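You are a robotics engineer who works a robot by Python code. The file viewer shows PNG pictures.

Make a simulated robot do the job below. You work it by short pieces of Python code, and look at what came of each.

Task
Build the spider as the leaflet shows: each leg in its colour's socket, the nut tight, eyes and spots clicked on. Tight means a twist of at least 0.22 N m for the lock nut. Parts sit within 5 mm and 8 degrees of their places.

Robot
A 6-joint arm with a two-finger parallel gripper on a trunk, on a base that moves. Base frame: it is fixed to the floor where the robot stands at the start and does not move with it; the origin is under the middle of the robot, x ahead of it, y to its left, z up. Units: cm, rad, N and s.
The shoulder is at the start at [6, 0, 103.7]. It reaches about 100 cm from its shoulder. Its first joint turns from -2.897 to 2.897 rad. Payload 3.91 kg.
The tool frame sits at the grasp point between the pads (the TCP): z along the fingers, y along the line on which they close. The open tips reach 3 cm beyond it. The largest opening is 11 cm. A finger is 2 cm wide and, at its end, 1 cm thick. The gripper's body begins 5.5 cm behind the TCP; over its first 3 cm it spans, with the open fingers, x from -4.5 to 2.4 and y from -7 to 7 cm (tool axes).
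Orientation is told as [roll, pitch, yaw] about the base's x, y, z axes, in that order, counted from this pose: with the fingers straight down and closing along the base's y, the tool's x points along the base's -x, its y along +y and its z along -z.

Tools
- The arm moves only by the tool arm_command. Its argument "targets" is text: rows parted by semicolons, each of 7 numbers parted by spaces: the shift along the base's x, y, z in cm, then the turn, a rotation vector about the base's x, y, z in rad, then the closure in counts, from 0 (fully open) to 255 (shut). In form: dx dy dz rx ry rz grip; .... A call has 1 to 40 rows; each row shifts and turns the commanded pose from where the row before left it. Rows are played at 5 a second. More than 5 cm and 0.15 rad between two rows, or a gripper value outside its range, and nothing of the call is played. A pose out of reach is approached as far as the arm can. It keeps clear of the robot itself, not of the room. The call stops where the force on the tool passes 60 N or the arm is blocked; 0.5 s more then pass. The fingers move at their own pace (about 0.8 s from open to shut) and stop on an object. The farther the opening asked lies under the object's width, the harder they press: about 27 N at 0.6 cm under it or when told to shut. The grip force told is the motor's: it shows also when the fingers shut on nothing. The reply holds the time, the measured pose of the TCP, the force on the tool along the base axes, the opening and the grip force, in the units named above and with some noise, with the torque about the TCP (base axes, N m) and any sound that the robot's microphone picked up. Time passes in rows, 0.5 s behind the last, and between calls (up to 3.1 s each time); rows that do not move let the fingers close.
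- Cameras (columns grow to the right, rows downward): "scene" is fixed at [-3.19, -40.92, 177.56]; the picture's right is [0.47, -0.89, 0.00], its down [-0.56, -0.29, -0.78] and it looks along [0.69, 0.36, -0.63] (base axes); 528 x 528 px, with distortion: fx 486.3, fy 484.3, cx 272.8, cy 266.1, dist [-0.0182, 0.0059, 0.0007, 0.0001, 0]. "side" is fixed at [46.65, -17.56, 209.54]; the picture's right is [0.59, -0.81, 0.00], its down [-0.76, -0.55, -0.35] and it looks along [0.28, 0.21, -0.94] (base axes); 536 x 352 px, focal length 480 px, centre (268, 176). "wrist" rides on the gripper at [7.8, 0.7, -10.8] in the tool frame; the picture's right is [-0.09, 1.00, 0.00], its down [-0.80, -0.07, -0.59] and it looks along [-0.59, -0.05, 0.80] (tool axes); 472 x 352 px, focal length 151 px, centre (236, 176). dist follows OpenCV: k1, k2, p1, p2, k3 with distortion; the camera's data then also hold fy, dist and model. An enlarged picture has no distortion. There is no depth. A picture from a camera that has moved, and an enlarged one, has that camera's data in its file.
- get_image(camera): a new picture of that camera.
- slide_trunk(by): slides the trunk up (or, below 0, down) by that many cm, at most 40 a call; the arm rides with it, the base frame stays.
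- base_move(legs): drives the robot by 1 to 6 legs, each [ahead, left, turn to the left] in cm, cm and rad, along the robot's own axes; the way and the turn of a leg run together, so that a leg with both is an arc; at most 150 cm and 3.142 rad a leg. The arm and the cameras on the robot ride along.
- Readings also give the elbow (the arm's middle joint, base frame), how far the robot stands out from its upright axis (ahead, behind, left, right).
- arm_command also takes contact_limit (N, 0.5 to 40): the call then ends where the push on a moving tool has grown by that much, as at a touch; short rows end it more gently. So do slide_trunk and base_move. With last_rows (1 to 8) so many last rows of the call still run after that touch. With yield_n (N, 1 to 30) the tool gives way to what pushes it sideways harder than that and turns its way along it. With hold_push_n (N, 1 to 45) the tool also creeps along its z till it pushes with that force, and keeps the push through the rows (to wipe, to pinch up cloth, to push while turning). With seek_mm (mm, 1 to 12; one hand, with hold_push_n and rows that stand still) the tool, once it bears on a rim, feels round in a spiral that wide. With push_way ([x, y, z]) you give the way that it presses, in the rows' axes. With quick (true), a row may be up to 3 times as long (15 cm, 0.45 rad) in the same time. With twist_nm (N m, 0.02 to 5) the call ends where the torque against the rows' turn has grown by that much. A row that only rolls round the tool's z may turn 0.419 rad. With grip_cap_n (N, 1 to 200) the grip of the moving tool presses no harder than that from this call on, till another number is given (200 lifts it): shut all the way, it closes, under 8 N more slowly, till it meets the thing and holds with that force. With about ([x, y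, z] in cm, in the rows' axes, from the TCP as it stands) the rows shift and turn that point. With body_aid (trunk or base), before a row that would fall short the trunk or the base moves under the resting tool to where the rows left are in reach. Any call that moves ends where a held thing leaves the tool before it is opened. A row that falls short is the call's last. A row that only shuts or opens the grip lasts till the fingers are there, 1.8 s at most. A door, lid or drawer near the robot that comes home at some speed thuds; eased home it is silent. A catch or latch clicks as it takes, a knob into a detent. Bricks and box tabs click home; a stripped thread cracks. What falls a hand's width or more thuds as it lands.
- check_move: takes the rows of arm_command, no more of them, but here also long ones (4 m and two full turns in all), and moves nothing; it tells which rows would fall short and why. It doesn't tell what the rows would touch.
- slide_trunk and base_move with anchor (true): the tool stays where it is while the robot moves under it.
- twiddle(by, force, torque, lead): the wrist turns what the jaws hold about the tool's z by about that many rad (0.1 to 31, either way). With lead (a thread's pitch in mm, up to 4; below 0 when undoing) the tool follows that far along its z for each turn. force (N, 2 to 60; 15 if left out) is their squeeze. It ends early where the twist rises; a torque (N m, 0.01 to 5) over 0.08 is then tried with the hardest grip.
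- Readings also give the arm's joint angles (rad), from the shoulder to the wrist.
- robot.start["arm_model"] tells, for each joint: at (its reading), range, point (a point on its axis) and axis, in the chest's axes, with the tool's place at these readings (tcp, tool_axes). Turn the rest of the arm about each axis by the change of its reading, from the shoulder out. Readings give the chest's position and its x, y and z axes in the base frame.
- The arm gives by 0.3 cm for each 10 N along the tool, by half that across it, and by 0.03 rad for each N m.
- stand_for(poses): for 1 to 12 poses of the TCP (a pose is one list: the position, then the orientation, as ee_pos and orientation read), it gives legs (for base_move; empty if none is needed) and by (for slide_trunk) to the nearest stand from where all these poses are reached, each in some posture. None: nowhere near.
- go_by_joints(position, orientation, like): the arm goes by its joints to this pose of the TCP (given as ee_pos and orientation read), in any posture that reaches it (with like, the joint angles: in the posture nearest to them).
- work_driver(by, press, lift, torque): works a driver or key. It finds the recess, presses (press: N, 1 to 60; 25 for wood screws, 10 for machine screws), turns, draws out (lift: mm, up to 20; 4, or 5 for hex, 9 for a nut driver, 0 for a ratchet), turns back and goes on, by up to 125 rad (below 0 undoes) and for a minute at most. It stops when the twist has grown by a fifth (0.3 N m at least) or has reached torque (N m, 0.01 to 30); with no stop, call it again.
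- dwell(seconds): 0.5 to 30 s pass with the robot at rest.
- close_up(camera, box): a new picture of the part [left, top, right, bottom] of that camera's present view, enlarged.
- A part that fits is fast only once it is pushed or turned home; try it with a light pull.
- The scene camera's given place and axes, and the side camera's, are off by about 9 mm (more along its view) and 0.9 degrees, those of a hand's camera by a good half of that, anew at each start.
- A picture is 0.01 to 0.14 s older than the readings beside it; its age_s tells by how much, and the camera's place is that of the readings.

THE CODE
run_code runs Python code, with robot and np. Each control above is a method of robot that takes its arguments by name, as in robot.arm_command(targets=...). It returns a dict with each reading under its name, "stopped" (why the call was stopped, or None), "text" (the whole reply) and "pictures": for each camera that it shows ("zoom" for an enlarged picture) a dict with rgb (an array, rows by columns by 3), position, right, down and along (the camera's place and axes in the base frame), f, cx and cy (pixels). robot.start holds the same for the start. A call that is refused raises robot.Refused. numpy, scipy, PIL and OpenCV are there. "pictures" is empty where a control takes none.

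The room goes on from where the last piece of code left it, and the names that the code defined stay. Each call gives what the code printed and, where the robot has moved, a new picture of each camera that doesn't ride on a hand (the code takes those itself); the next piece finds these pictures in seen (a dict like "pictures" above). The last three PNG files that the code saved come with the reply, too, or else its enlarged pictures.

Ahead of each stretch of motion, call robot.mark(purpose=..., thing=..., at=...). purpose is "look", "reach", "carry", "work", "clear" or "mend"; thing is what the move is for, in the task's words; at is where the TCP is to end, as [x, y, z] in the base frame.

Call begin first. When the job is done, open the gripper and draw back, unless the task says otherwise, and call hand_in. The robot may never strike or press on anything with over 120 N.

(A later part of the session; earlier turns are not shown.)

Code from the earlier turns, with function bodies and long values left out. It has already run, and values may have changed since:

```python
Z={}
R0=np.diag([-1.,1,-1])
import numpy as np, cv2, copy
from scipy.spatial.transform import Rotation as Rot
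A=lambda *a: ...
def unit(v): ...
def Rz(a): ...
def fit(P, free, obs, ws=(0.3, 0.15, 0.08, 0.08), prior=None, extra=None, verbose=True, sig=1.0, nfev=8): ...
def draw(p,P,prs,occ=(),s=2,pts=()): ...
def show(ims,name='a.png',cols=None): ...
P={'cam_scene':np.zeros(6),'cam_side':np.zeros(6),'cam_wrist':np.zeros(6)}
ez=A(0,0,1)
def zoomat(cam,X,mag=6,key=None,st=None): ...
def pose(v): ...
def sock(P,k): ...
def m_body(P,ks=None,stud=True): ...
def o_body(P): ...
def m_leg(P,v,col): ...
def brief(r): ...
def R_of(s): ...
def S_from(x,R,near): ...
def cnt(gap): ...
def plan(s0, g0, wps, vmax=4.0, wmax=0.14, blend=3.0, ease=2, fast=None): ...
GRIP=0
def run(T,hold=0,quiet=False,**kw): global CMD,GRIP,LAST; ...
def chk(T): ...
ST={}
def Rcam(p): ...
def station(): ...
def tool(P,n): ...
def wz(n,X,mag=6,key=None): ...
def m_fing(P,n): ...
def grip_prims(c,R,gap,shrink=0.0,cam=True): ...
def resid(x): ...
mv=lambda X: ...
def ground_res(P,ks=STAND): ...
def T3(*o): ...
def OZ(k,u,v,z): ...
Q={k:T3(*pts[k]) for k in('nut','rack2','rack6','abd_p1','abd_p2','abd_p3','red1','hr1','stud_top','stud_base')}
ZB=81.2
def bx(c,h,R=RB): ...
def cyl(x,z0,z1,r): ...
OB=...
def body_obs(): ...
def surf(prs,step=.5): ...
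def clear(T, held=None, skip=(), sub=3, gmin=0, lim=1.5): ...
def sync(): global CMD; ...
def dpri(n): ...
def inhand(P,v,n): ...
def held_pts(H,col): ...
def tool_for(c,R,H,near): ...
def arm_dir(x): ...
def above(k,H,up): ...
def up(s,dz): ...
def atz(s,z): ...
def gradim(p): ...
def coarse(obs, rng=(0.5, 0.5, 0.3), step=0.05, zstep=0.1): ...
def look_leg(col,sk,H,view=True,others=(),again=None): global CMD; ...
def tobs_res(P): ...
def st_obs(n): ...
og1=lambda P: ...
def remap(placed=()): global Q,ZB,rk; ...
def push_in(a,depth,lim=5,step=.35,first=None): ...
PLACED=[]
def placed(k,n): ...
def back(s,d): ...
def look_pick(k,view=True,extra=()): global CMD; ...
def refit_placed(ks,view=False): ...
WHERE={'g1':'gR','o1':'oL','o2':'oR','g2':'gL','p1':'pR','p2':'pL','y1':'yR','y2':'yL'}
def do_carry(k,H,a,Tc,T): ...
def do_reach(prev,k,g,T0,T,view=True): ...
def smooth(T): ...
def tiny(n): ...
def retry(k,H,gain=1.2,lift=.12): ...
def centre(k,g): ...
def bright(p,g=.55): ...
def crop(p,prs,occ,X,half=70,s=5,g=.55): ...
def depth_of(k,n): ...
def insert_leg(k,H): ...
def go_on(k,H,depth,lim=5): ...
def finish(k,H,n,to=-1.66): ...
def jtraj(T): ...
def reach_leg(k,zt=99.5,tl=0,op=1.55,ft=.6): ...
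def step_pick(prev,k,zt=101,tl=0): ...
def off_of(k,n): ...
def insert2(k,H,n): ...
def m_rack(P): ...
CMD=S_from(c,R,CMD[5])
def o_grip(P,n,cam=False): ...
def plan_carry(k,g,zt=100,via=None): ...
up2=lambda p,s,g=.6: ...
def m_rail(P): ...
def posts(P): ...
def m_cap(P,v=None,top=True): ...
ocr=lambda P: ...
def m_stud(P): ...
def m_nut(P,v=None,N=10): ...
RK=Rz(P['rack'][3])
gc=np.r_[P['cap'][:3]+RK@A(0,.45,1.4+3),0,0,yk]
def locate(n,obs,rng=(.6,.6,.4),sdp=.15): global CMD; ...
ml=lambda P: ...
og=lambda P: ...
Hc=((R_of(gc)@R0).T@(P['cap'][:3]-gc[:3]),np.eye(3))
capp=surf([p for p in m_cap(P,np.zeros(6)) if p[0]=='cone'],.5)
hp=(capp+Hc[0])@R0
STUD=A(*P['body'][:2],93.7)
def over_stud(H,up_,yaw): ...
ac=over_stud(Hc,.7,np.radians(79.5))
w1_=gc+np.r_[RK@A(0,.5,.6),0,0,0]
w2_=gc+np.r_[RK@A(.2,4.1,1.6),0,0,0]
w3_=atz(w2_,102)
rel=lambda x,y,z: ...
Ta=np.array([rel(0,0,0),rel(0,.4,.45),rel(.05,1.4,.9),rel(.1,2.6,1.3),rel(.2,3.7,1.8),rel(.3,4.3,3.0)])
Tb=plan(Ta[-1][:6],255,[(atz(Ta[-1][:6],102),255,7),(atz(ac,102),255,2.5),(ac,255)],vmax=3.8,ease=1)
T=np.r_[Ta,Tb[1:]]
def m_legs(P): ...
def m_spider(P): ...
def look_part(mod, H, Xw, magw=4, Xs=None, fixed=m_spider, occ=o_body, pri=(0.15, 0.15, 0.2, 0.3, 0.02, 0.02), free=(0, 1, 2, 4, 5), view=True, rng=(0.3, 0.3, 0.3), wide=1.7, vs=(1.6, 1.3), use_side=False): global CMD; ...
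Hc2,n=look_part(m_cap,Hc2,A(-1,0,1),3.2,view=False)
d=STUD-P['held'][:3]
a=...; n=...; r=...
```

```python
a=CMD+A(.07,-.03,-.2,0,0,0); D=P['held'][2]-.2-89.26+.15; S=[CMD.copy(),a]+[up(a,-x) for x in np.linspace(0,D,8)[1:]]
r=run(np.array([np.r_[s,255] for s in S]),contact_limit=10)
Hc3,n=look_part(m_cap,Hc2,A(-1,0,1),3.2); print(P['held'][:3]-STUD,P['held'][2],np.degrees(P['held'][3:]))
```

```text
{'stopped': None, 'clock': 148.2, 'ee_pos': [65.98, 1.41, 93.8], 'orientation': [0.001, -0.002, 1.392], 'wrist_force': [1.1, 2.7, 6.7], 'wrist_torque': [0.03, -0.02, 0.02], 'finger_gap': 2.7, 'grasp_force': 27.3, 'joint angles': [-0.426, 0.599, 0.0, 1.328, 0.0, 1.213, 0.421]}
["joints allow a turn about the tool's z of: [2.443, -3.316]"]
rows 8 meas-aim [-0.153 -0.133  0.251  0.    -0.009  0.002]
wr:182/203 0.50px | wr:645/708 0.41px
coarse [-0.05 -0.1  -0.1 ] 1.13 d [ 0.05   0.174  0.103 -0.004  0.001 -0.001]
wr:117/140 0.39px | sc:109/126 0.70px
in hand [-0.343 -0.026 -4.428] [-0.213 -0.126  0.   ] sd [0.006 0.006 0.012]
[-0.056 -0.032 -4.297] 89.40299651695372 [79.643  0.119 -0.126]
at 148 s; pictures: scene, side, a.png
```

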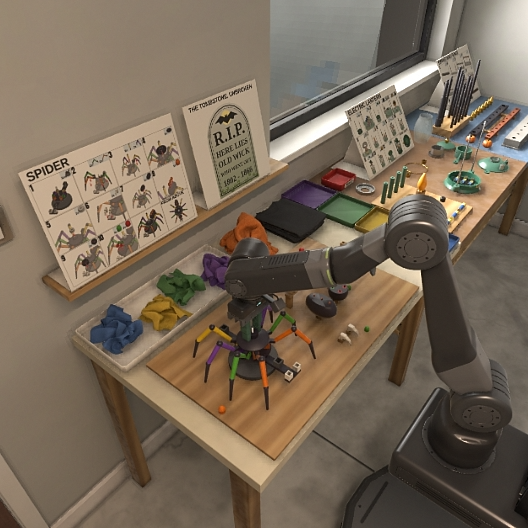

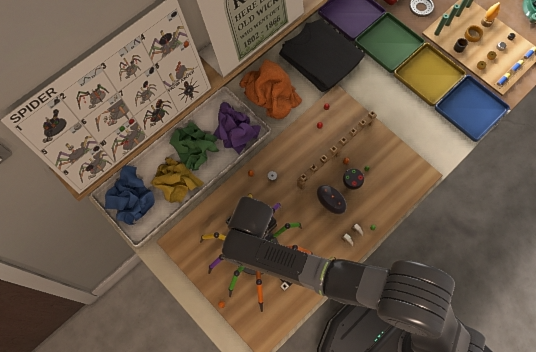

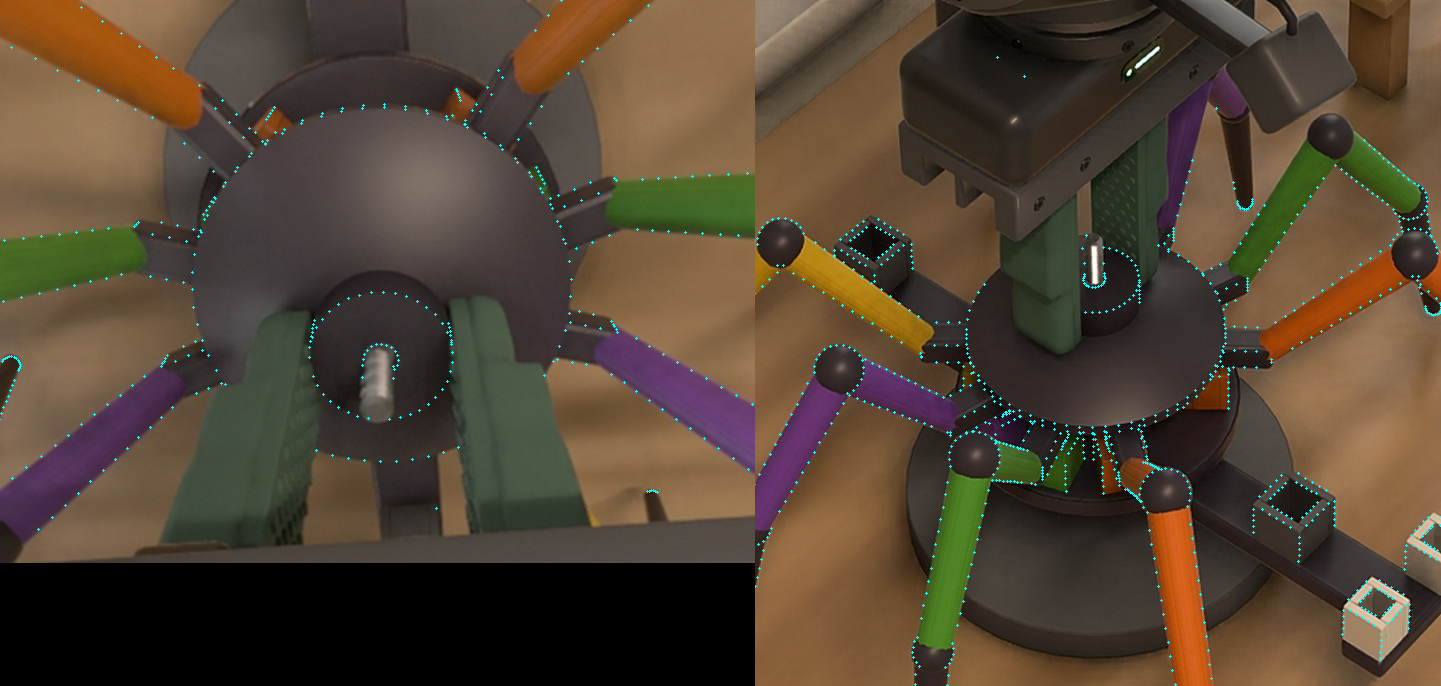

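```python
P['cap_old']=P['cap'].copy(); P['cap']=P['held'].copy(); OB['cap']=[p for p in m_cap(P) if p[0]=='cone']
ws=wz(n,STUD-A(0,0,.8),6); ss=zoomat('scene',STUD,6)
def m_nut(P,v=None):
    c,R=pose(P['nut'] if v is None else v); k=P['np']; z=R[:,2]; t=np.arange(40)*2*np.pi/40; r=k[0]+k[3]*np.cos(10*t); V=c+np.stack([r*np.cos(t),r*np.sin(t),0*t],1)@R.T
    return [('line',V[i]+z*k[1],V[(i+1)%40]+z*k[1],1) for i in range(40)]+[('line',V[i],V[(i+1)%40],1) for i in range(40)]+[('circ',c+z*k[1],z,k[2],16),('cone',c,c+z*k[1],k[0]-.02,k[0]-.02,0)]
def seg(a,b,n,m=.15):
    t=(np.linspace(m,1-m,n) if n>1 else A(.5))[:,None]; return a+(b-a)*t, np.repeat(unit(b-a)[None],n,0)
P['np']=A(1.25,1.35,.33,.03); best=None
ob=[(Z[k],m_nut,lambda P:m_legs(P) if k=='nut_sc' else []) for k in('nut_sc','nut_sd')]+[(Z['sc_rack'],m_nut,None)]
v=OZ('nut_sd',0,0,0)
for y0 in(0,.2,.4):
    P['nut']=A(*Q['nut'][:2],ZB,y0,0,0); P['np']=A(1.25,1.35,.33,.03); fit(P,[('nut',[0,1,3]),'np'],ob,ws=(.15,.08,.05)); print(P['nut'],P['np'])
show([crop(ws,[],[],STUD-A(0,0,.8),70,4,.8),crop(ss,[],[],STUD-A(0,0,.8),35,8,.9),crop(Z['nut_sd'],m_nut(P),[],Q['nut'],45,6,.8)],'a.png')
```

```text
sc:74/79 0.20px | si:78/80 0.37px | sc:77/79 0.17px
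[86.084 10.145 81.156 -0.     0.     0.   ] [1.296 1.333 0.316 0.029]
sc:69/78 0.37px | si:71/79 0.47px | sc:77/78 0.36px
[86.081 10.142 81.156  0.524  0.     0.   ] [ 1.316  1.337  0.317 -0.023]
sc:74/79 0.20px | si:79/80 0.37px | sc:78/79 0.22px
[86.083 10.144 81.156  0.293  0.     0.   ] [ 1.297  1.334  0.316 -0.027]
at 148 s; pictures: a.png
```

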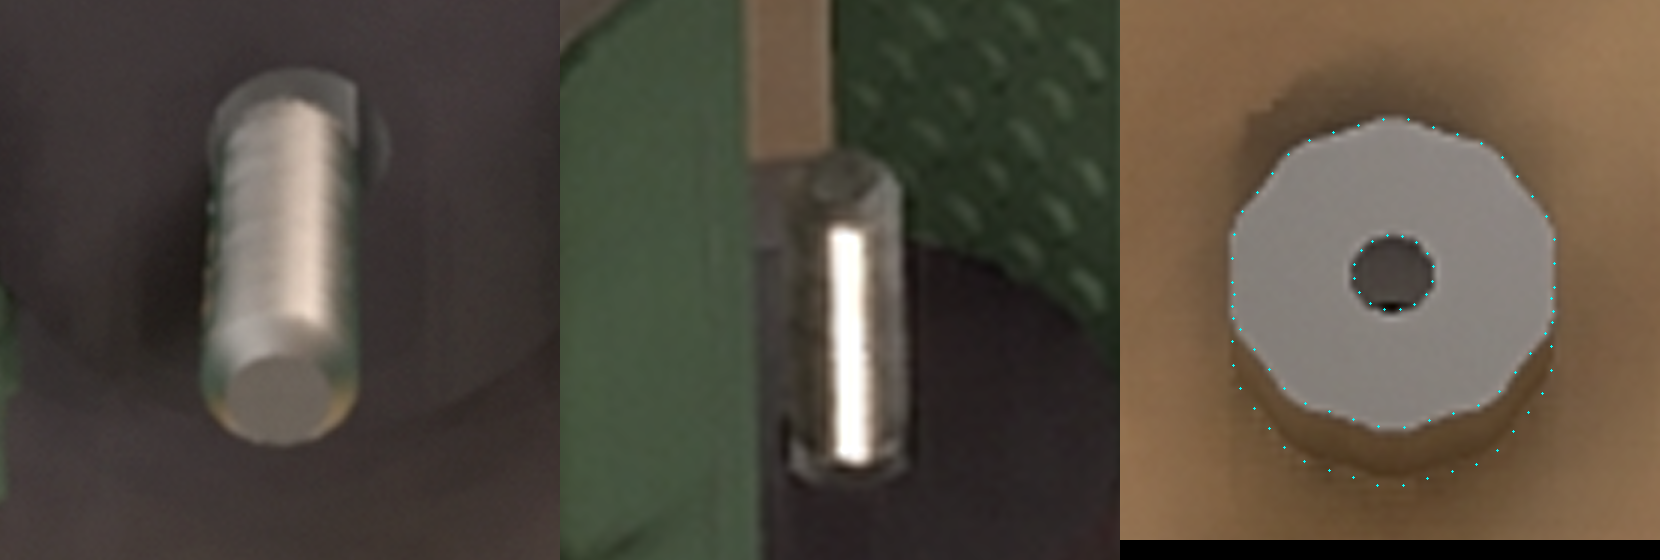

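```python
P['nut']=A(86.084,10.145,ZB,0,0,0); P['np']=A(1.296,1.333,.316,.029)
gn=np.r_[P['nut'][:3]+A(0,0,.35+3),0,0,np.radians(72)]; pre=up(gn,.7)
T0=np.array([np.r_[CMD,GRIP],np.r_[CMD,cnt(3.7)]])
T=plan(CMD,cnt(3.7),[(atz(CMD,100),cnt(4),3),(atz(pre,99),cnt(4.4),5),(pre,cnt(4.4))]); b=clear(T)
assert all(v[0]>.9 for k,v in b.items() if k[1] not in('cap','nut','board','body'))
robot.mark(purpose='clear',thing='cap',at=list(atz(CMD,100)[:3]))
r=run(T0,quiet=True); print(r['finger_gap'])
robot.mark(purpose='reach',thing='lock nut',at=list(gn[:3]))
r=run(T)
n=sync(); w1=wz(n,P['nut'][:3]+A(0,0,1),5); w2=wz(n,A(88,3,86),2); og=lambda P:o_grip(P,n)+posts(P)
locate(n,[(w1,m_nut,og),(w2,lambda P:m_rack(P)+m_rail(P)+m_legs(P),og)]); print(CMD-pre)
s1=zoomat('scene',P['cap'][:3],6); d1=zoomat('side',P['cap'][:3],6)
fit(P,[('cap',[0,1,2,4,5])],[(p,m_cap,lambda P:m_spider(P)) for p in(s1,d1)],ws=(.15,.08)); print('cap',P['cap'][:3]-STUD,P['cap'][2],np.degrees(P['cap'][3:]))
show([draw(w1,P,m_nut(P)+m_fing(P,n),og(P),1.4),draw(s1,P,m_cap(P),m_spider(P),1.2)],'a.png')
```

```text
rows 12 near: {('hand', 'body'): (1.49, np.float64(0.3)), ('hand', 'cap'): (0.44, np.float64(0.3)), ('hand', 'nut'): (0.91, np.float64(11.0)), ('hand', 'board'): (1.05, np.float64(12.0))}
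3.7
{'stopped': None, 'clock': 152.3, 'ee_pos': [85.97, 9.96, 84.74], 'orientation': [-0.003, 0.0, 1.259], 'wrist_force': [-0.8, 0.0, 0.1], 'wrist_torque': [-0.01, -0.02, 0.0], 'finger_gap': 4.42, 'grasp_force': 0.0, 'joint angles': [-0.068, 0.901, 0.0, 1.065, -0.003, 1.175, 0.197]}
["joints allow a turn about the tool's z of: [2.793, -3.142]"]
rows 12 meas-aim [-0.114 -0.185 -0.466 -0.003  0.     0.002]
wr:68/78 0.58px | wr:158/230 0.66px
coarse [-0.15  0.05 -0.  ] 1.25 d [ 0.094  0.027 -0.005 -0.003 -0.003 -0.006]
[-0.04  -0.27  -0.371 -0.006  0.003 -0.004]
sc:143/160 0.50px | si:161/171 0.33px
cap [-0.09  -0.02  -4.243] 89.45706985976427 [79.643  0.094 -0.162]
at 152 s; pictures: scene, side, a.png
```

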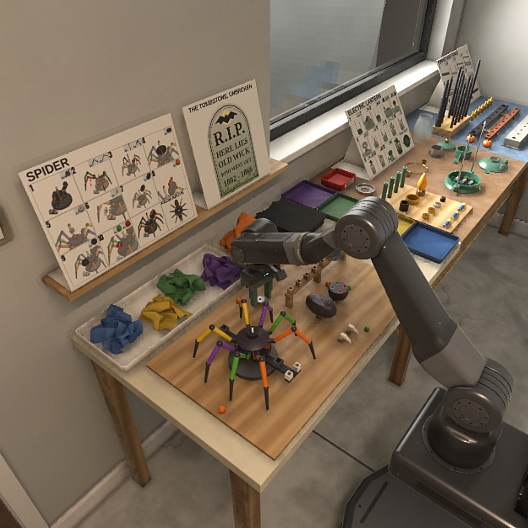

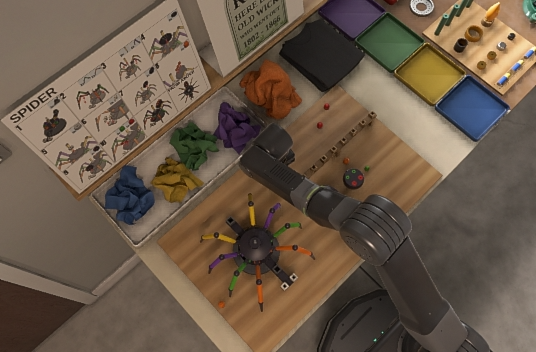

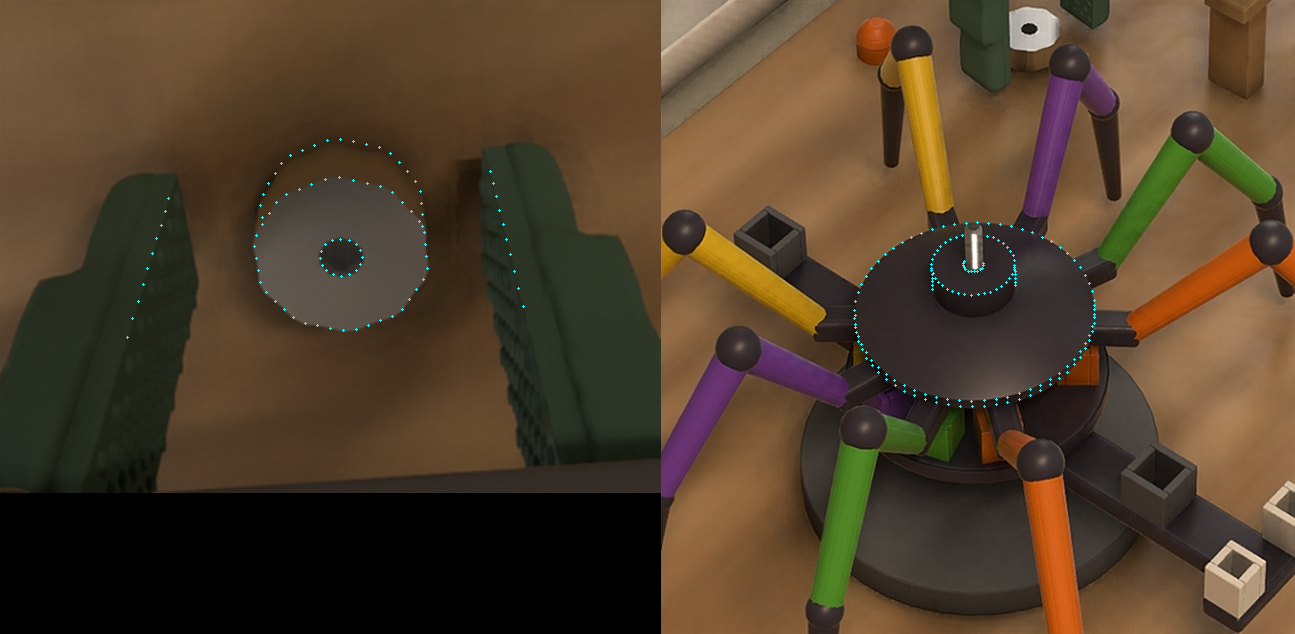

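```python
s2=zoomat('scene',P['nut'][:3]+A(0,0,2),6); dk='d_%d'%n
def m_fingers(P,n):
    c,R=tool(P,n); f=P['fg']; o=m_fing(P,n); return o
fit(P,[dk],[(w1,m_nut,og),(w2,lambda P:m_rack(P)+m_rail(P)+m_legs(P),og),(s2,lambda P:m_fing(P,n),lambda P:o_grip(P,n)+m_legs(P))],ws=(.1,.06),prior={dk:(np.zeros(6),[.15,.15,.15,.003,.003,.003])})
c,R=tool(P,n); CMD=S_from(c,R,CMD[5]); print(P[dk],CMD-pre)
gn2=gn+np.r_[Rz(gn[5])@A(.04,0,0),0,0,0]
r=run(np.array([np.r_[CMD,GRIP],np.r_[gn2,cnt(3.6)]]),contact_limit=5,quiet=True); print(r['stopped'],r['wrist_force'],r['ee_pos']); assert not r['stopped']
r=run(np.array([np.r_[CMD,GRIP],np.r_[CMD,255]]),hold=1,quiet=True); print(r['finger_gap'],r['grasp_force'],r['wrist_force']); assert 2.3<r['finger_gap']<2.8
Hn=((R_of(gn2)@R0).T@(P['nut'][:3]-gn2[:3]),(R_of(gn2)@R0).T)
hp=(surf([cyl(A(0,0),0,1.33,1.33)])+Hn[0])@R0; del OB['nut']
an=np.r_[STUD+A(0,0,.7)-Rz(gn[5])@Hn[0],0,0,gn[5]]
T=plan(gn2,255,[(atz(gn2,100),255,6),(atz(an,100),255,2),(an,255)]); b=clear(smooth(T),hp,gmin=2.6)
assert all(v[0]>.9 for k,v in b.items() if k[1] not in('board','body'))
robot.mark(purpose='carry',thing='lock nut',at=list(up(an,-1)[:3]))
r=run(T); assert not r['stopped']
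def m_sp2(P): return m_spider(P)+m_cap(P)
Hn2,n=look_part(m_nut,Hn,A(0,0,1),6,fixed=m_sp2,free=(0,1,2,3,4,5),pri=(.15,.15,.2,.2,.015,.015))
print('nut bottom - stud top',P['held'][:3]-STUD,np.degrees(P['held'][3:]),CMD-an)
```

```text
wr:68/78 0.53px | wr:166/231 0.90px | sc:26/26 0.73px
[ 0.109  0.003 -0.012 -0.002 -0.002 -0.004] [-0.038 -0.277 -0.371 -0.005  0.002 -0.002]
None [-0.3, 0.5, -0.2] [85.95, 10.13, 84.37]
2.49 26.3 [0.1, 0.2, 0.3]
rows 14 near: {('hand', 'board'): (0.61, np.float64(0.3)), ('held', 'board'): (0.26, np.float64(0.3)), ('held', 'body'): (0.91, np.float64(13.3)), ('hand', 'body'): (1.18, np.float64(14.0))}
{'stopped': None, 'clock': 157.0, 'ee_pos': [66.01, 1.26, 97.55], 'orientation': [0.002, -0.004, 1.258], 'wrist_force': [1.1, -0.8, 0.4], 'wrist_torque': [0.02, -0.01, 0.03], 'finger_gap': 2.49, 'grasp_force': 27.0, 'joint angles': [-0.424, 0.557, 0.0, 1.276, 0.0, 1.304, 0.552]}
["joints allow a turn about the tool's z of: [2.443, -3.491]"]
rows 12 meas-aim [-0.088  0.06  -0.2    0.002 -0.004  0.001]
wr:128/149 0.53px | wr:937/1014 0.41px
coarse [-0.  -0.1 -0.1] 1.13 d [ 0.021  0.198  0.089 -0.004  0.002 -0.002]
wr:63/77 0.61px | sc:43/53 0.23px
in hand [-0.037 -0.011 -3.428] [  1.073  -0.061 -70.469] sd [0.01  0.013 0.017]
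nut bottom - stud top [0.078 0.207 0.462] [ 1.532 -0.016  1.101] [ 0.07   0.206 -0.16   0.001 -0.     0.   ]
at 157 s; pictures: scene, side, a.png
```

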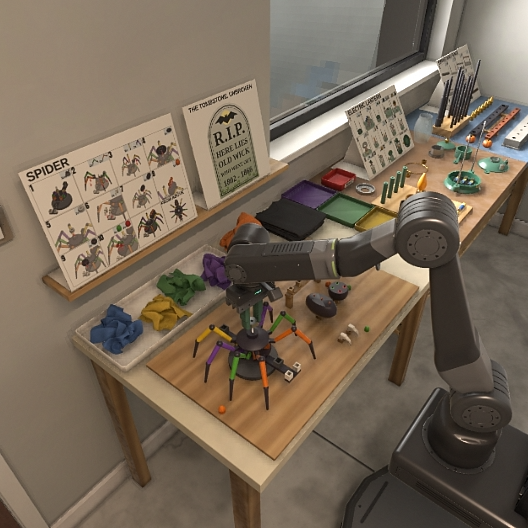

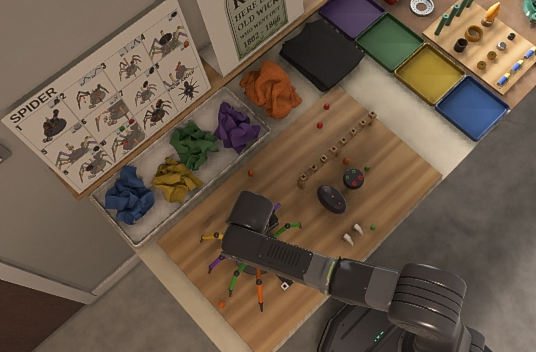

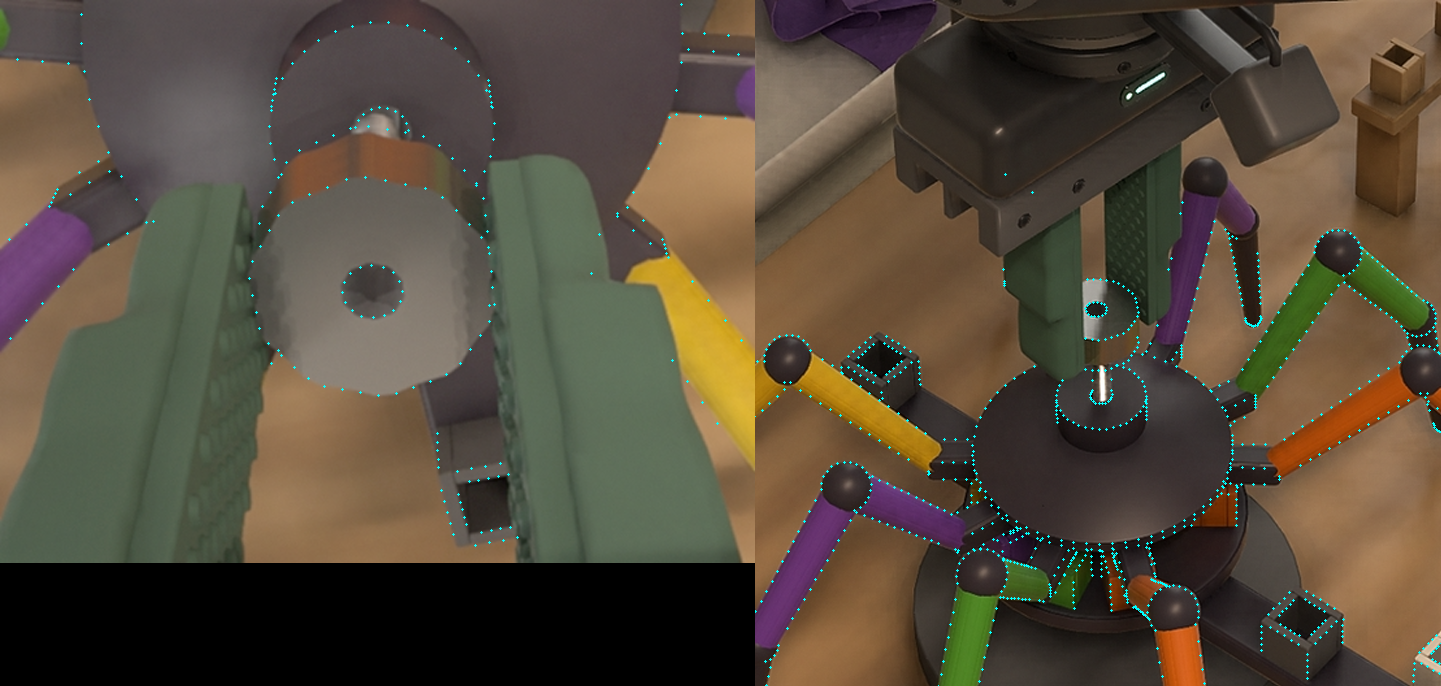

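```python
P['stud']=A(*STUD,.2,.3,.15)
def m_stud2(P):
    s=P['stud']; c=s[:3]; return [('cone',c-ez*1.7,c-ez*.2,s[4],s[4],12)]
fit(P,[('stud',[0,1])],[(p,m_stud2,None) for p in(s1,d1,ss,ws)],ws=(.1,.05),prior={'stud':(P['stud'].copy(),.05)}); print(P['stud'][:3]-STUD)
SX=(P['stud'][:3]+STUD)/2
d=SX+A(0,0,.15)-P['held'][:3]; a=CMD+np.r_[d,0,0,0]; a[3:5]=0
r=run(np.array([np.r_[s,255] for s in(CMD.copy(),up(a,.12),a)]),contact_limit=4,quiet=True); print(r['stopped'],r['wrist_force'])
Hn2,n=look_part(m_nut,Hn2,A(0,0,1),6,fixed=m_sp2,free=(0,1,2,3,4,5),pri=(.15,.15,.2,.2,.01,.01),view=False); tiny(n)
d=SX-P['held'][:3]; print('nut - stud',-d,np.degrees(P['held'][3:]))
if np.abs(d[:2]).max()<.15:
    a=CMD+A(d[0],d[1],-.02,0,0,0); S=[CMD.copy(),a]+[up(a,-x) for x in np.arange(1,9)*.18]
    r=run(np.array([np.r_[s,255] for s in S]),contact_limit=4)
    Hn3,n=look_part(m_nut,Hn2,A(0,0,1),6,fixed=m_sp2,free=(0,1,2,3,4,5),pri=(.15,.15,.2,.2,.01,.01)); print(P['held'][:3]-SX,P['held'][2],np.degrees(P['held'][3:]))
```

```text
sc:24/24 0.08px | si:24/24 0.25px | sc:24/24 0.36px | wr:14/24 0.25px
[ 0.004 -0.     0.   ]
None [0.7, 0.7, 0.2]
wr:121/139 0.52px | wr:924/992 0.39px
coarse [-0.1 -0.2  0.1] 1.08 d [ 0.096  0.234 -0.041 -0.002  0.001 -0.   ]
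wr:61/77 0.52px | sc:42/53 0.31px
in hand [-0.02  -0.017 -3.447] [  1.317  -0.223 -70.808] sd [0.01  0.013 0.018]
nut - stud [0.002 0.042 0.198] [ 1.184 -0.133  1.407]
{'stopped': "stopped in row 8: the force on the tool changed by as much as was asked; the commanded pose now lies on the row's line, as far along as the tool got", 'clock': 159.8, 'ee_pos': [65.98, 0.99, 96.49], 'orientation': [0.0, -0.006, 1.258], 'wrist_force': [1.4, 2.4, -1.8], 'wrist_torque': [0.07, -0.04, 0.0], 'finger_gap': 2.49, 'grasp_force': 26.6, 'joint angles': [-0.429, 0.562, 0.0, 1.302, -0.003, 1.271, 0.559]}
["joints allow a turn about the tool's z of: [2.443, -3.491]", "stopped in row 8: the force on the tool changed by as much as was asked; the commanded pose now lies on the row's line, as far along as the tool got"]
rows 9 meas-aim [-0.103 -0.19   0.605 -0.002 -0.005  0.001]
wr:110/130 0.58px | wr:903/963 0.41px
coarse [-0.05 -0.2   0.1 ] 1.06 d [ 0.028  0.214  0.014 -0.002  0.001 -0.003]
wr:62/77 0.67px | sc:48/52 0.31px
in hand [-0.002 -0.024 -3.458] [  1.671  -0.541 -71.46 ] sd [0.01  0.013 0.018]
[-0.025  0.024 -0.655] 93.04476023628656 [ 0.518 -0.518  1.829]
at 160 s; pictures: scene, side, a.png
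```

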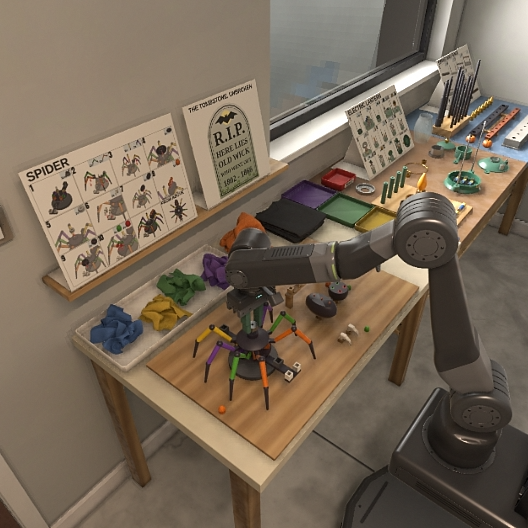

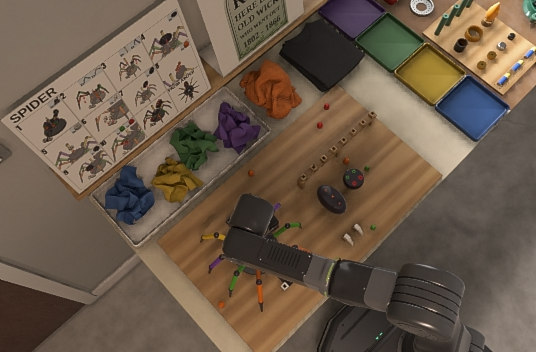

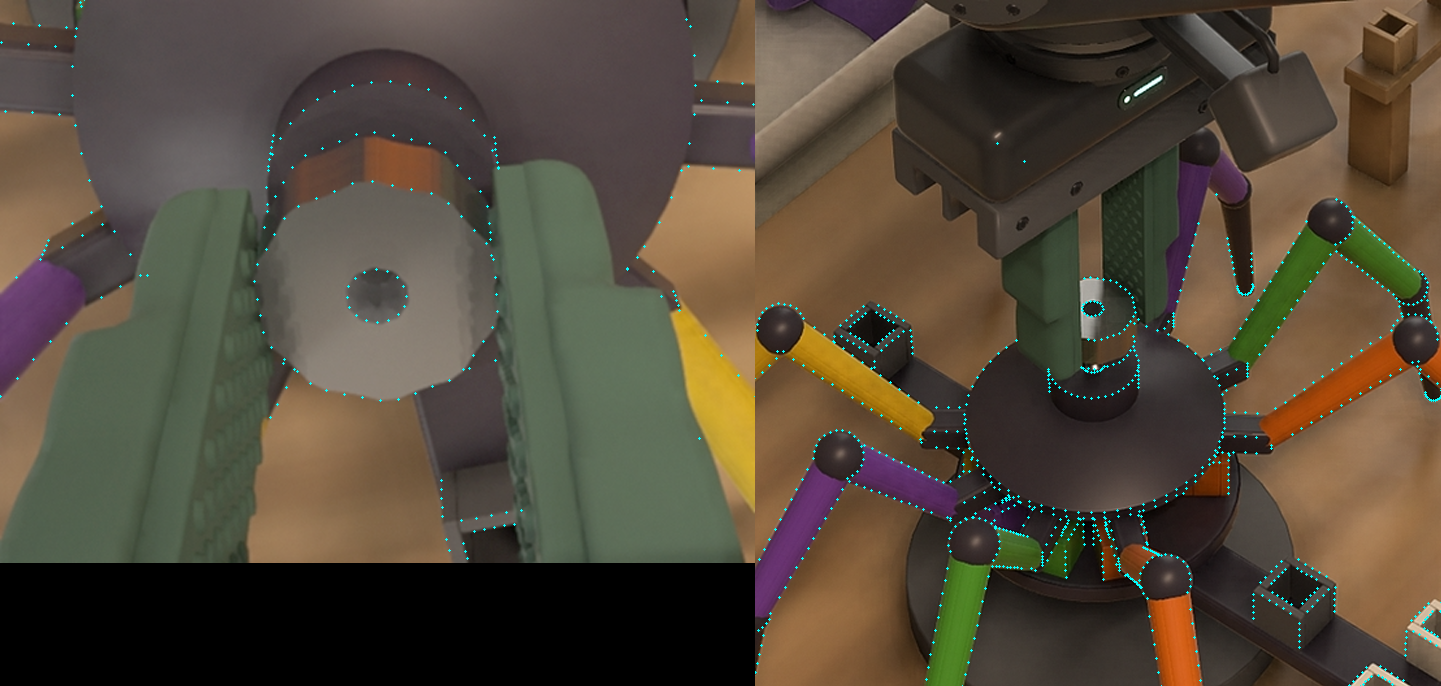

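```python
robot.mark(purpose='work',thing='lock nut',at=list(up(CMD,-1.1)[:3]))
r=robot.arm_command(targets='0.03 0.055 -0.1 0 0 0 255; '+'; '.join(['0 0 0 0 0 0 255']*5),hold_push_n=4); LAST=r; brief(r)
NUTKW=dict(fixed=m_sp2,free=(0,1,2,3,4,5),pri=(.15,.15,.2,.2,.01,.01))
Hn3,n=look_part(m_nut,Hn2,A(0,0,1),6,view=False,**NUTKW); tiny(n); print(P['held'][:3]-SX,P['held'][2],np.degrees(P['held'][3:]),CMD)
```

```text
{'stopped': None, 'clock': 161.2, 'ee_pos': [65.95, 1.07, 95.73], 'orientation': [0.002, -0.006, 1.258], 'wrist_force': [1.3, 0.8, 3.6], 'wrist_torque': [0.0, -0.02, 0.0], 'finger_gap': 2.49, 'grasp_force': 27.0, 'joint angles': [-0.428, 0.571, 0.0, 1.309, -0.002, 1.257, 0.557]}
['mean force: [1.11, 0.66, 1.47]', "joints allow a turn about the tool's z of: [2.443, -3.491]"]
wr:96/121 0.71px | wr:886/943 0.42px
coarse [-0.05 -0.2  -0.1 ] 1.12 d [ 0.058  0.245  0.076 -0.002  0.001 -0.002]
wr:62/77 0.81px | sc:48/52 0.56px
in hand [ 0.004 -0.027 -3.465] [  1.62   -0.722 -71.598] sd [0.009 0.014 0.018]
[ 0.024  0.073 -1.277] 92.4233779792678 [ 0.371 -0.633  1.758] [66.091  1.231 95.889  0.002 -0.002  1.256]
at 161 s; pictures: scene, side, a.png
```

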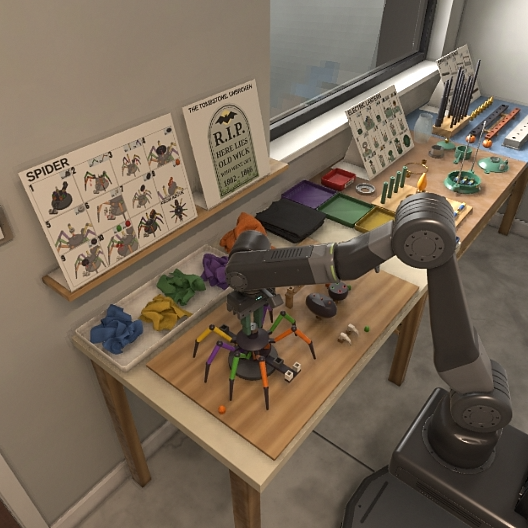

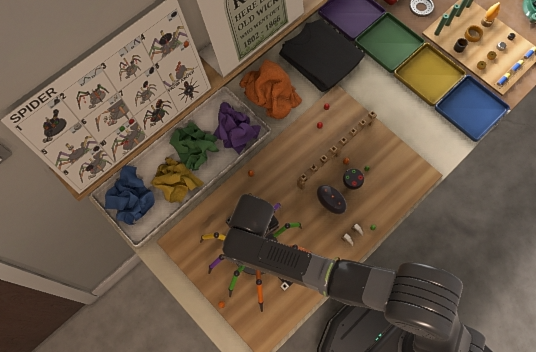

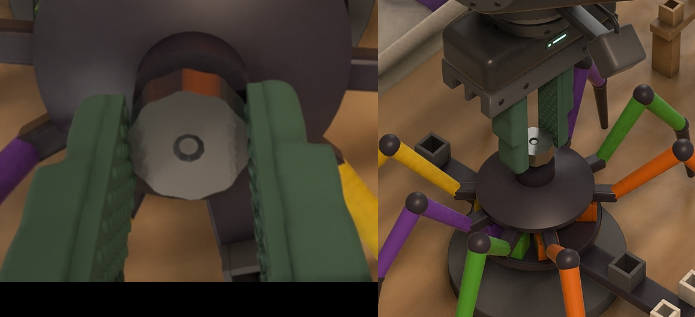

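```python
z0=P['held'][2]
def m_nut2(P,v):
    c,R=pose(v); k=P['np']; z=R[:,2]; return [('circ',c+z*k[1],z,k[0],40),('circ',c+z*k[1],z,k[2],16),('cone',c+z*.15,c+z*k[1],k[0],k[0],5)]
r=robot.arm_command(targets='; '.join(['0 0 0 0 0 %.3f 255'%-x for x in(.15,.3,.35,.35,.35,.35,.3,.2)]),hold_push_n=4,twist_nm=.25); LAST=r; brief(r)
Hn3=(Hn3[0],np.eye(3))
Hn4,n=look_part(m_nut2,Hn3,A(0,0,1),6,fixed=m_sp2,pri=(.1,.1,.1,.2,.005,.005)); print(P['held'][:3]-SX,P['held'][2]-z0,np.degrees(P['held'][3:]),CMD)
```

```text
{'stopped': None, 'clock': 163.3, 'ee_pos': [66.01, 1.07, 95.74], 'orientation': [0.001, -0.009, -1.093], 'wrist_force': [3.0, 0.5, 4.9], 'wrist_torque': [0.0, 0.0, 0.01], 'finger_gap': 2.49, 'grasp_force': 26.8, 'joint angles': [-0.428, 0.574, 0.0, 1.304, -0.003, 1.269, 2.909]}
["joints allow a turn about the tool's z of: [0.0, -5.76]"]
wr:69/103 1.01px | wr:882/967 0.45px
coarse [-0.15 -0.25 -0.2 ] 1.06 d [ 0.179  0.218  0.101 -0.     0.    -0.001]
wr:53/65 0.80px | sc:14/15 0.46px
in hand [-0.09  -0.019 -3.379] [-0.111  0.087 -0.   ] sd [0.008 0.012 0.019]
[-0.027  0.004 -1.231] 0.045413476519073015 [-62.736  -0.277   0.065] [66.1    1.109 95.848  0.003 -0.006 -1.095]
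at 163 s; pictures: scene, side, a.png
```

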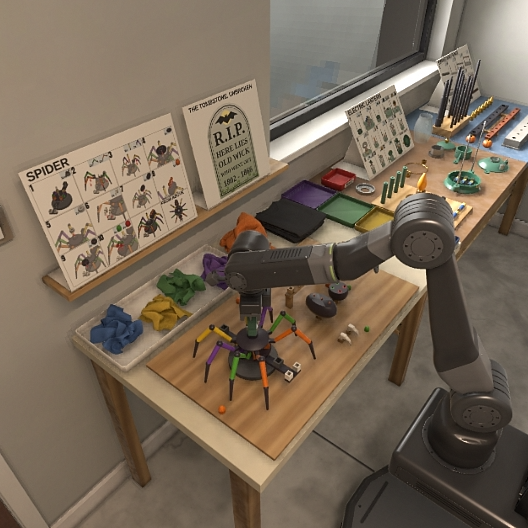

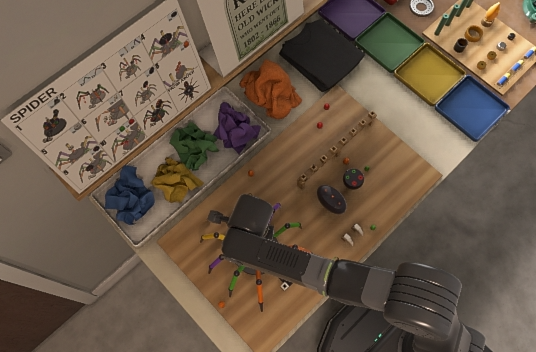

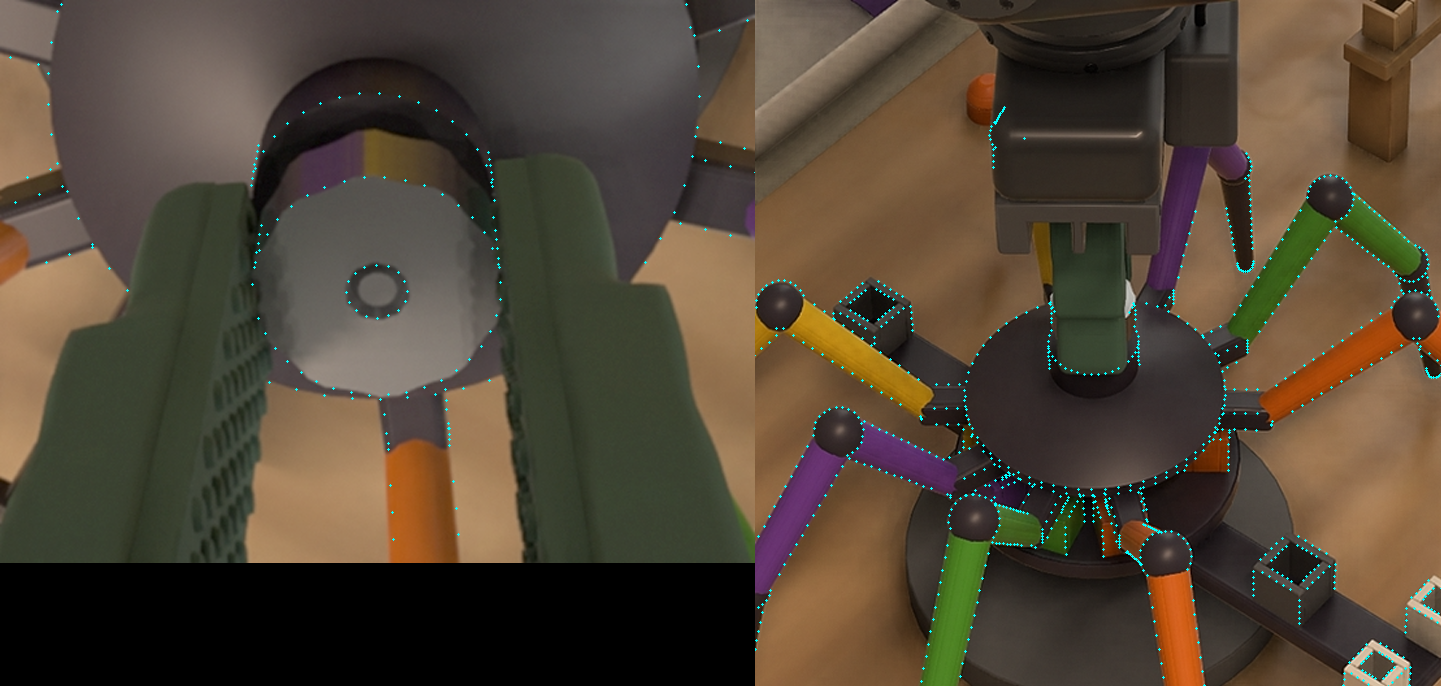

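```python
r=robot.twiddle(by=12.6,force=15,torque=.3,lead=1.0); LAST=r; print(r['text'])
GRIP=cnt(r['finger_gap'])
def look_nut(view=True):
    global CMD
    n=sync(); w1=wz(n,P['nutf'][:3]+A(0,0,1),6); w2=wz(n,STUD-A(0,0,2),1.7); s1=zoomat('scene',STUD-A(0,0,2),6)
    ml=lambda P:m_nut2(P,P['nutf'])
    locate(n,[(w1,m_sp2,lambda P:o_grip(P,n)+ml(P)+o_body(P)),(w2,m_sp2,lambda P:o_grip(P,n)+ml(P)+o_body(P))],(.5,.5,.3))
    ho=[(w1,ml,lambda P:o_grip(P,n)),(s1,ml,lambda P:o_grip(P,n,True))]
    sh,q=coarse(ho,(0,0,.6),.05,.03); P['nutf'][:3]+=sh
    fit(P,[('nutf',[2])],ho,ws=(.08,.05)); print('nut bottom',P['nutf'][2],'knob top',P['cap'][2]+P['cp'][4],'tips',CMD[2]-3,CMD)
    if view: show([draw(bright(w1,.75),P,ml(P)+m_sp2(P),o_grip(P,n),1.4),draw(s1,P,ml(P)+m_sp2(P),o_grip(P,n,True),1.2)],'a.png')
P['nutf']=A(*SX[:2],92.3,0,0,0); look_nut()
```

```text
clock: 217.4
ee_pos: [65.9, 1.11, 95.73]
orientation: [-0.01, -0.003, 2.013]
wrist_force: [-0.5, -0.4, 0.1]
mean force: [-0.18, -0.18, -0.07]
wrist_torque: [0.02, 0.0, 0.02]
finger_gap: 3.95
grasp_force: 0.1
joint angles: [-0.429, 0.572, 0.0, 1.309, -0.009, 1.257, -0.194]
elbow: [67.36, -32.45, 132.25]
trunk travel left (down, up): [-34.6, 19.4]
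robot x, y, heading: [71.3, -56.91, 1.385]
stands out: [61.3, 28.0, 28.0, 28.0]
chest position: [71.01, -56.86, 93.05]
chest axes: [[0.1832, 0.9831, -0.0011], [-0.9831, 0.1832, -0.0006], [-0.0004, 0.0012, 1.0]]
fingers rolled: 12.601
strokes: 6
wr:78/108 0.75px | wr:796/861 0.46px
coarse [-0.1 -0.1  0. ] 1.06 d [ 0.068  0.117 -0.11   0.002  0.001 -0.002]
wr:42/66 1.09px | sc:9/10 0.31px
nut bottom 92.21155274246428 knob top 91.9437929242459 tips 92.82451865856983 [66.006  1.21  95.825 -0.01  -0.003  2.011]
at 217 s; pictures: scene, side, a.png
```

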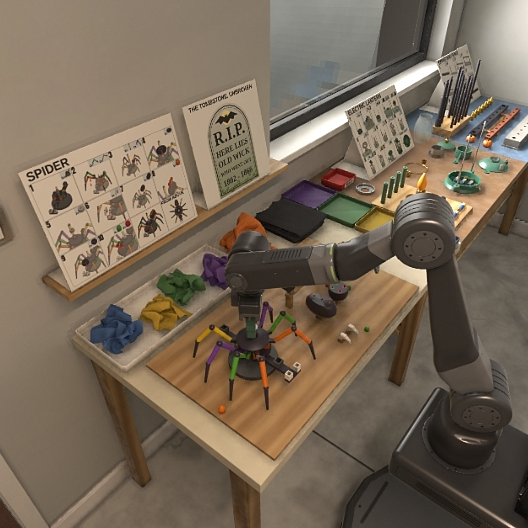

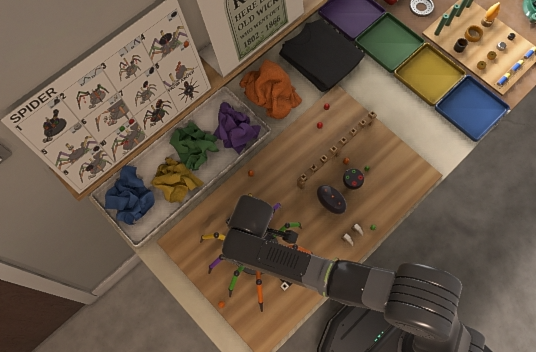

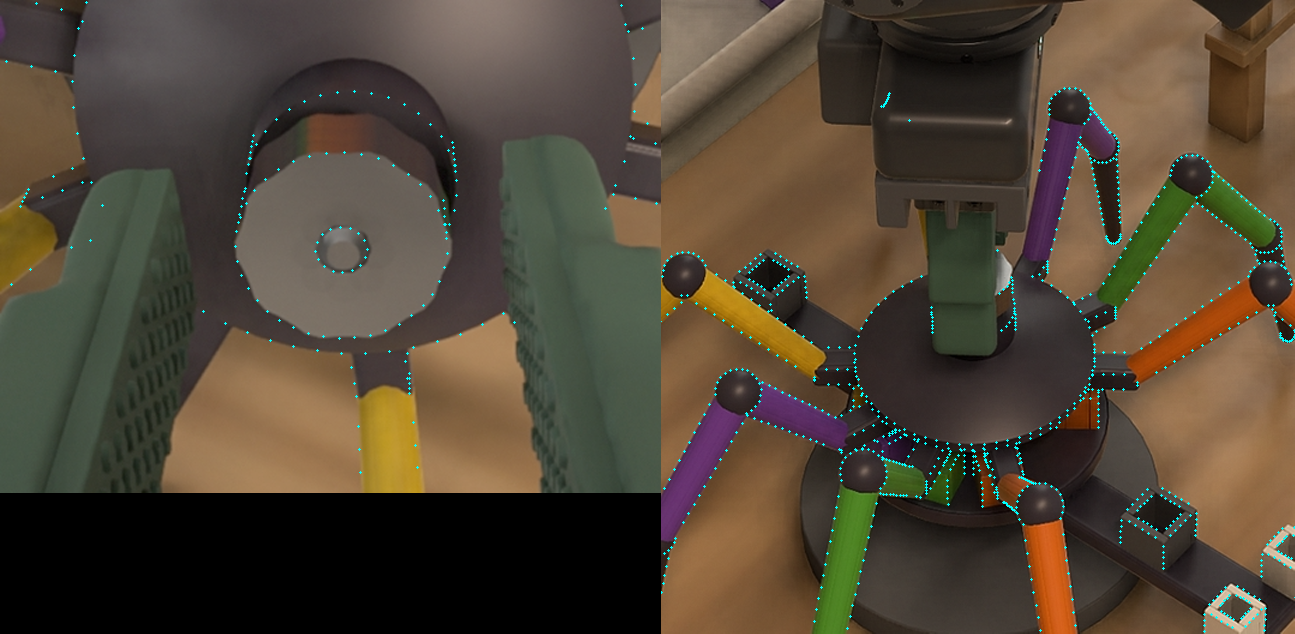

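```python
r=robot.twiddle(by=31,force=15,torque=.3,lead=1.0); LAST=r; brief(r)
GRIP=cnt(r['finger_gap']); P['nutf'][2]=91.95; look_nut()
```

```text
{'stopped': 'it turns too hard, or the strokes slip, at about 0.28 N m', 'clock': 285.6, 'ee_pos': [65.92, 1.22, 95.64], 'orientation': [-0.018, -0.005, 1.535], 'wrist_force': [0.7, -0.4, -0.6], 'wrist_torque': [0.02, 0.01, 0.01], 'finger_gap': 3.88, 'grasp_force': 0.0, 'joint angles': [-0.433, 0.574, 0.0, 1.309, -0.019, 1.257, 0.29]}
['mean force: [0.04, -0.37, 0.0]', 'fingers rolled: 15.865', 'strokes: 8', 'stopped: it turns too hard, or the strokes slip, at about 0.28 N m']
wr:55/107 1.07px | wr:603/838 0.79px
coarse [-0.05 -0.1   0.  ] 1.03 d [-0.012 -0.105 -0.097  0.012 -0.003 -0.003]
wr:21/66 1.20px | sc:34/41 0.85px
nut bottom 91.96658281265474 knob top 91.9437929242459 tips 92.64339243173373 [65.957  1.167 95.643 -0.02  -0.017  1.533]
at 286 s; pictures: scene, side, a.png
```

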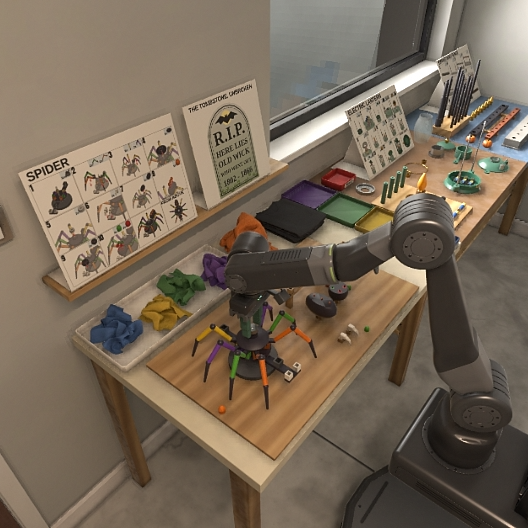

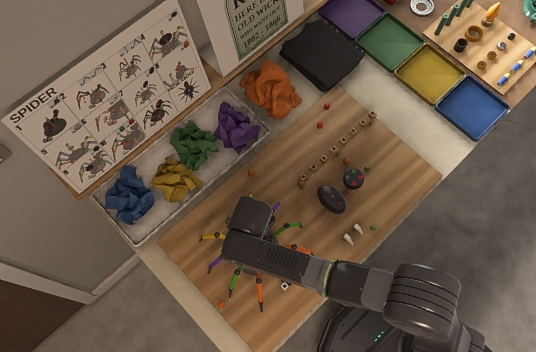

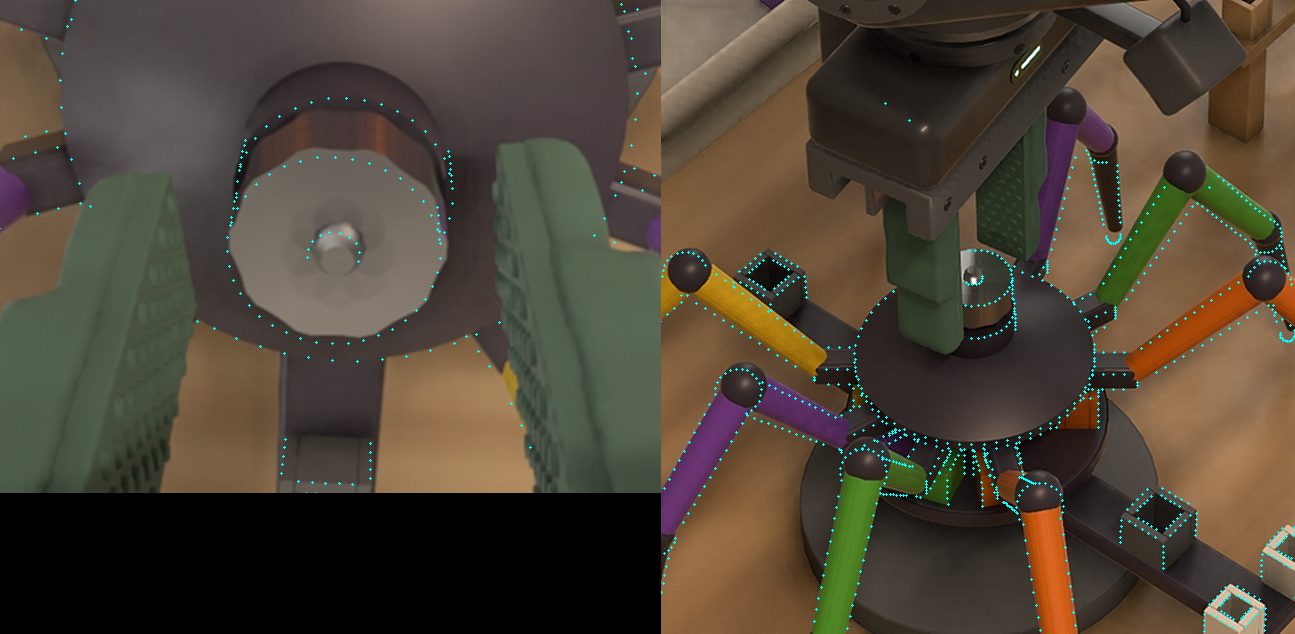

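```python
n=len(ST)-1
sA=zoomat('scene',STUD-A(0,0,6),3.6); sB=zoomat('scene',sock(P,'fR')[0],6); sC=zoomat('scene',sock(P,'abd')[0],6); dB=zoomat('side',sock(P,'fR')[0],6)
wA=wz(n,STUD-A(0,0,4),1.25)
b0=P['body'].copy(); oc=lambda P:m_legs(P)+m_cap(P)+o_body(P)+o_grip(P,n,True)
fit(P,[('body',[0,1,3])],[(p,m_body,oc) for p in(sA,sB,sC)],ws=(.15,.08)); print('body moved',P['body']-b0)
for k in PLACED:
    sc,sR=sock(P,WHERE[k]); oc=lambda P:m_body(P)+m_cap(P)+o_body(P)+o_grip(P,n,True)+[p for j in PLACED if j!=k for p in m_leg(P,P[j],j)]
    fit(P,[(k,[2,3,4,5])],[(sA,lambda P:m_leg(P,P[k],k),oc)],ws=(.3,.15,.08),prior={k:(P[k].copy(),[.08,.08,.03,.02,.1,.02])},verbose=False)
    x,Rh=pose(P[k]); print(k,sR.T@(x-sc),np.degrees(Rot.from_matrix(sR.T@Rh).as_euler('xyz'))); OB[k]=m_leg(P,P[k],k)
show([draw(sA,P,m_sp2(P),o_grip(P,n,True),1.8)],'a.png')
```

```text
sc:270/289 0.16px | sc:217/220 0.24px | sc:102/114 0.27px
body moved [ 0.003  0.014  0.    -0.003  0.     0.   ]
g1 [-0.011  0.065  0.114] [ 0.195 -2.783  0.512]
o1 [-0.008  0.021  0.107] [ 0.435 -1.443 -0.164]
o2 [0.013 0.034 0.13 ] [-0.406 -1.581 -0.018]
g2 [-0.036 -0.022  0.063] [-0.536 -2.169  0.534]
p2 [-0.053 -0.053  0.093] [-1.947  0.303  0.421]
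y2 [-0.059  0.04   0.161] [-0.072 -0.141  0.089]
p1 [-0.029  0.018  0.101] [ 0.045 -1.935  0.659]
y1 [-0.038 -0.015  0.14 ] [-0.034 -1.49   0.726]
at 286 s; pictures: a.png
```

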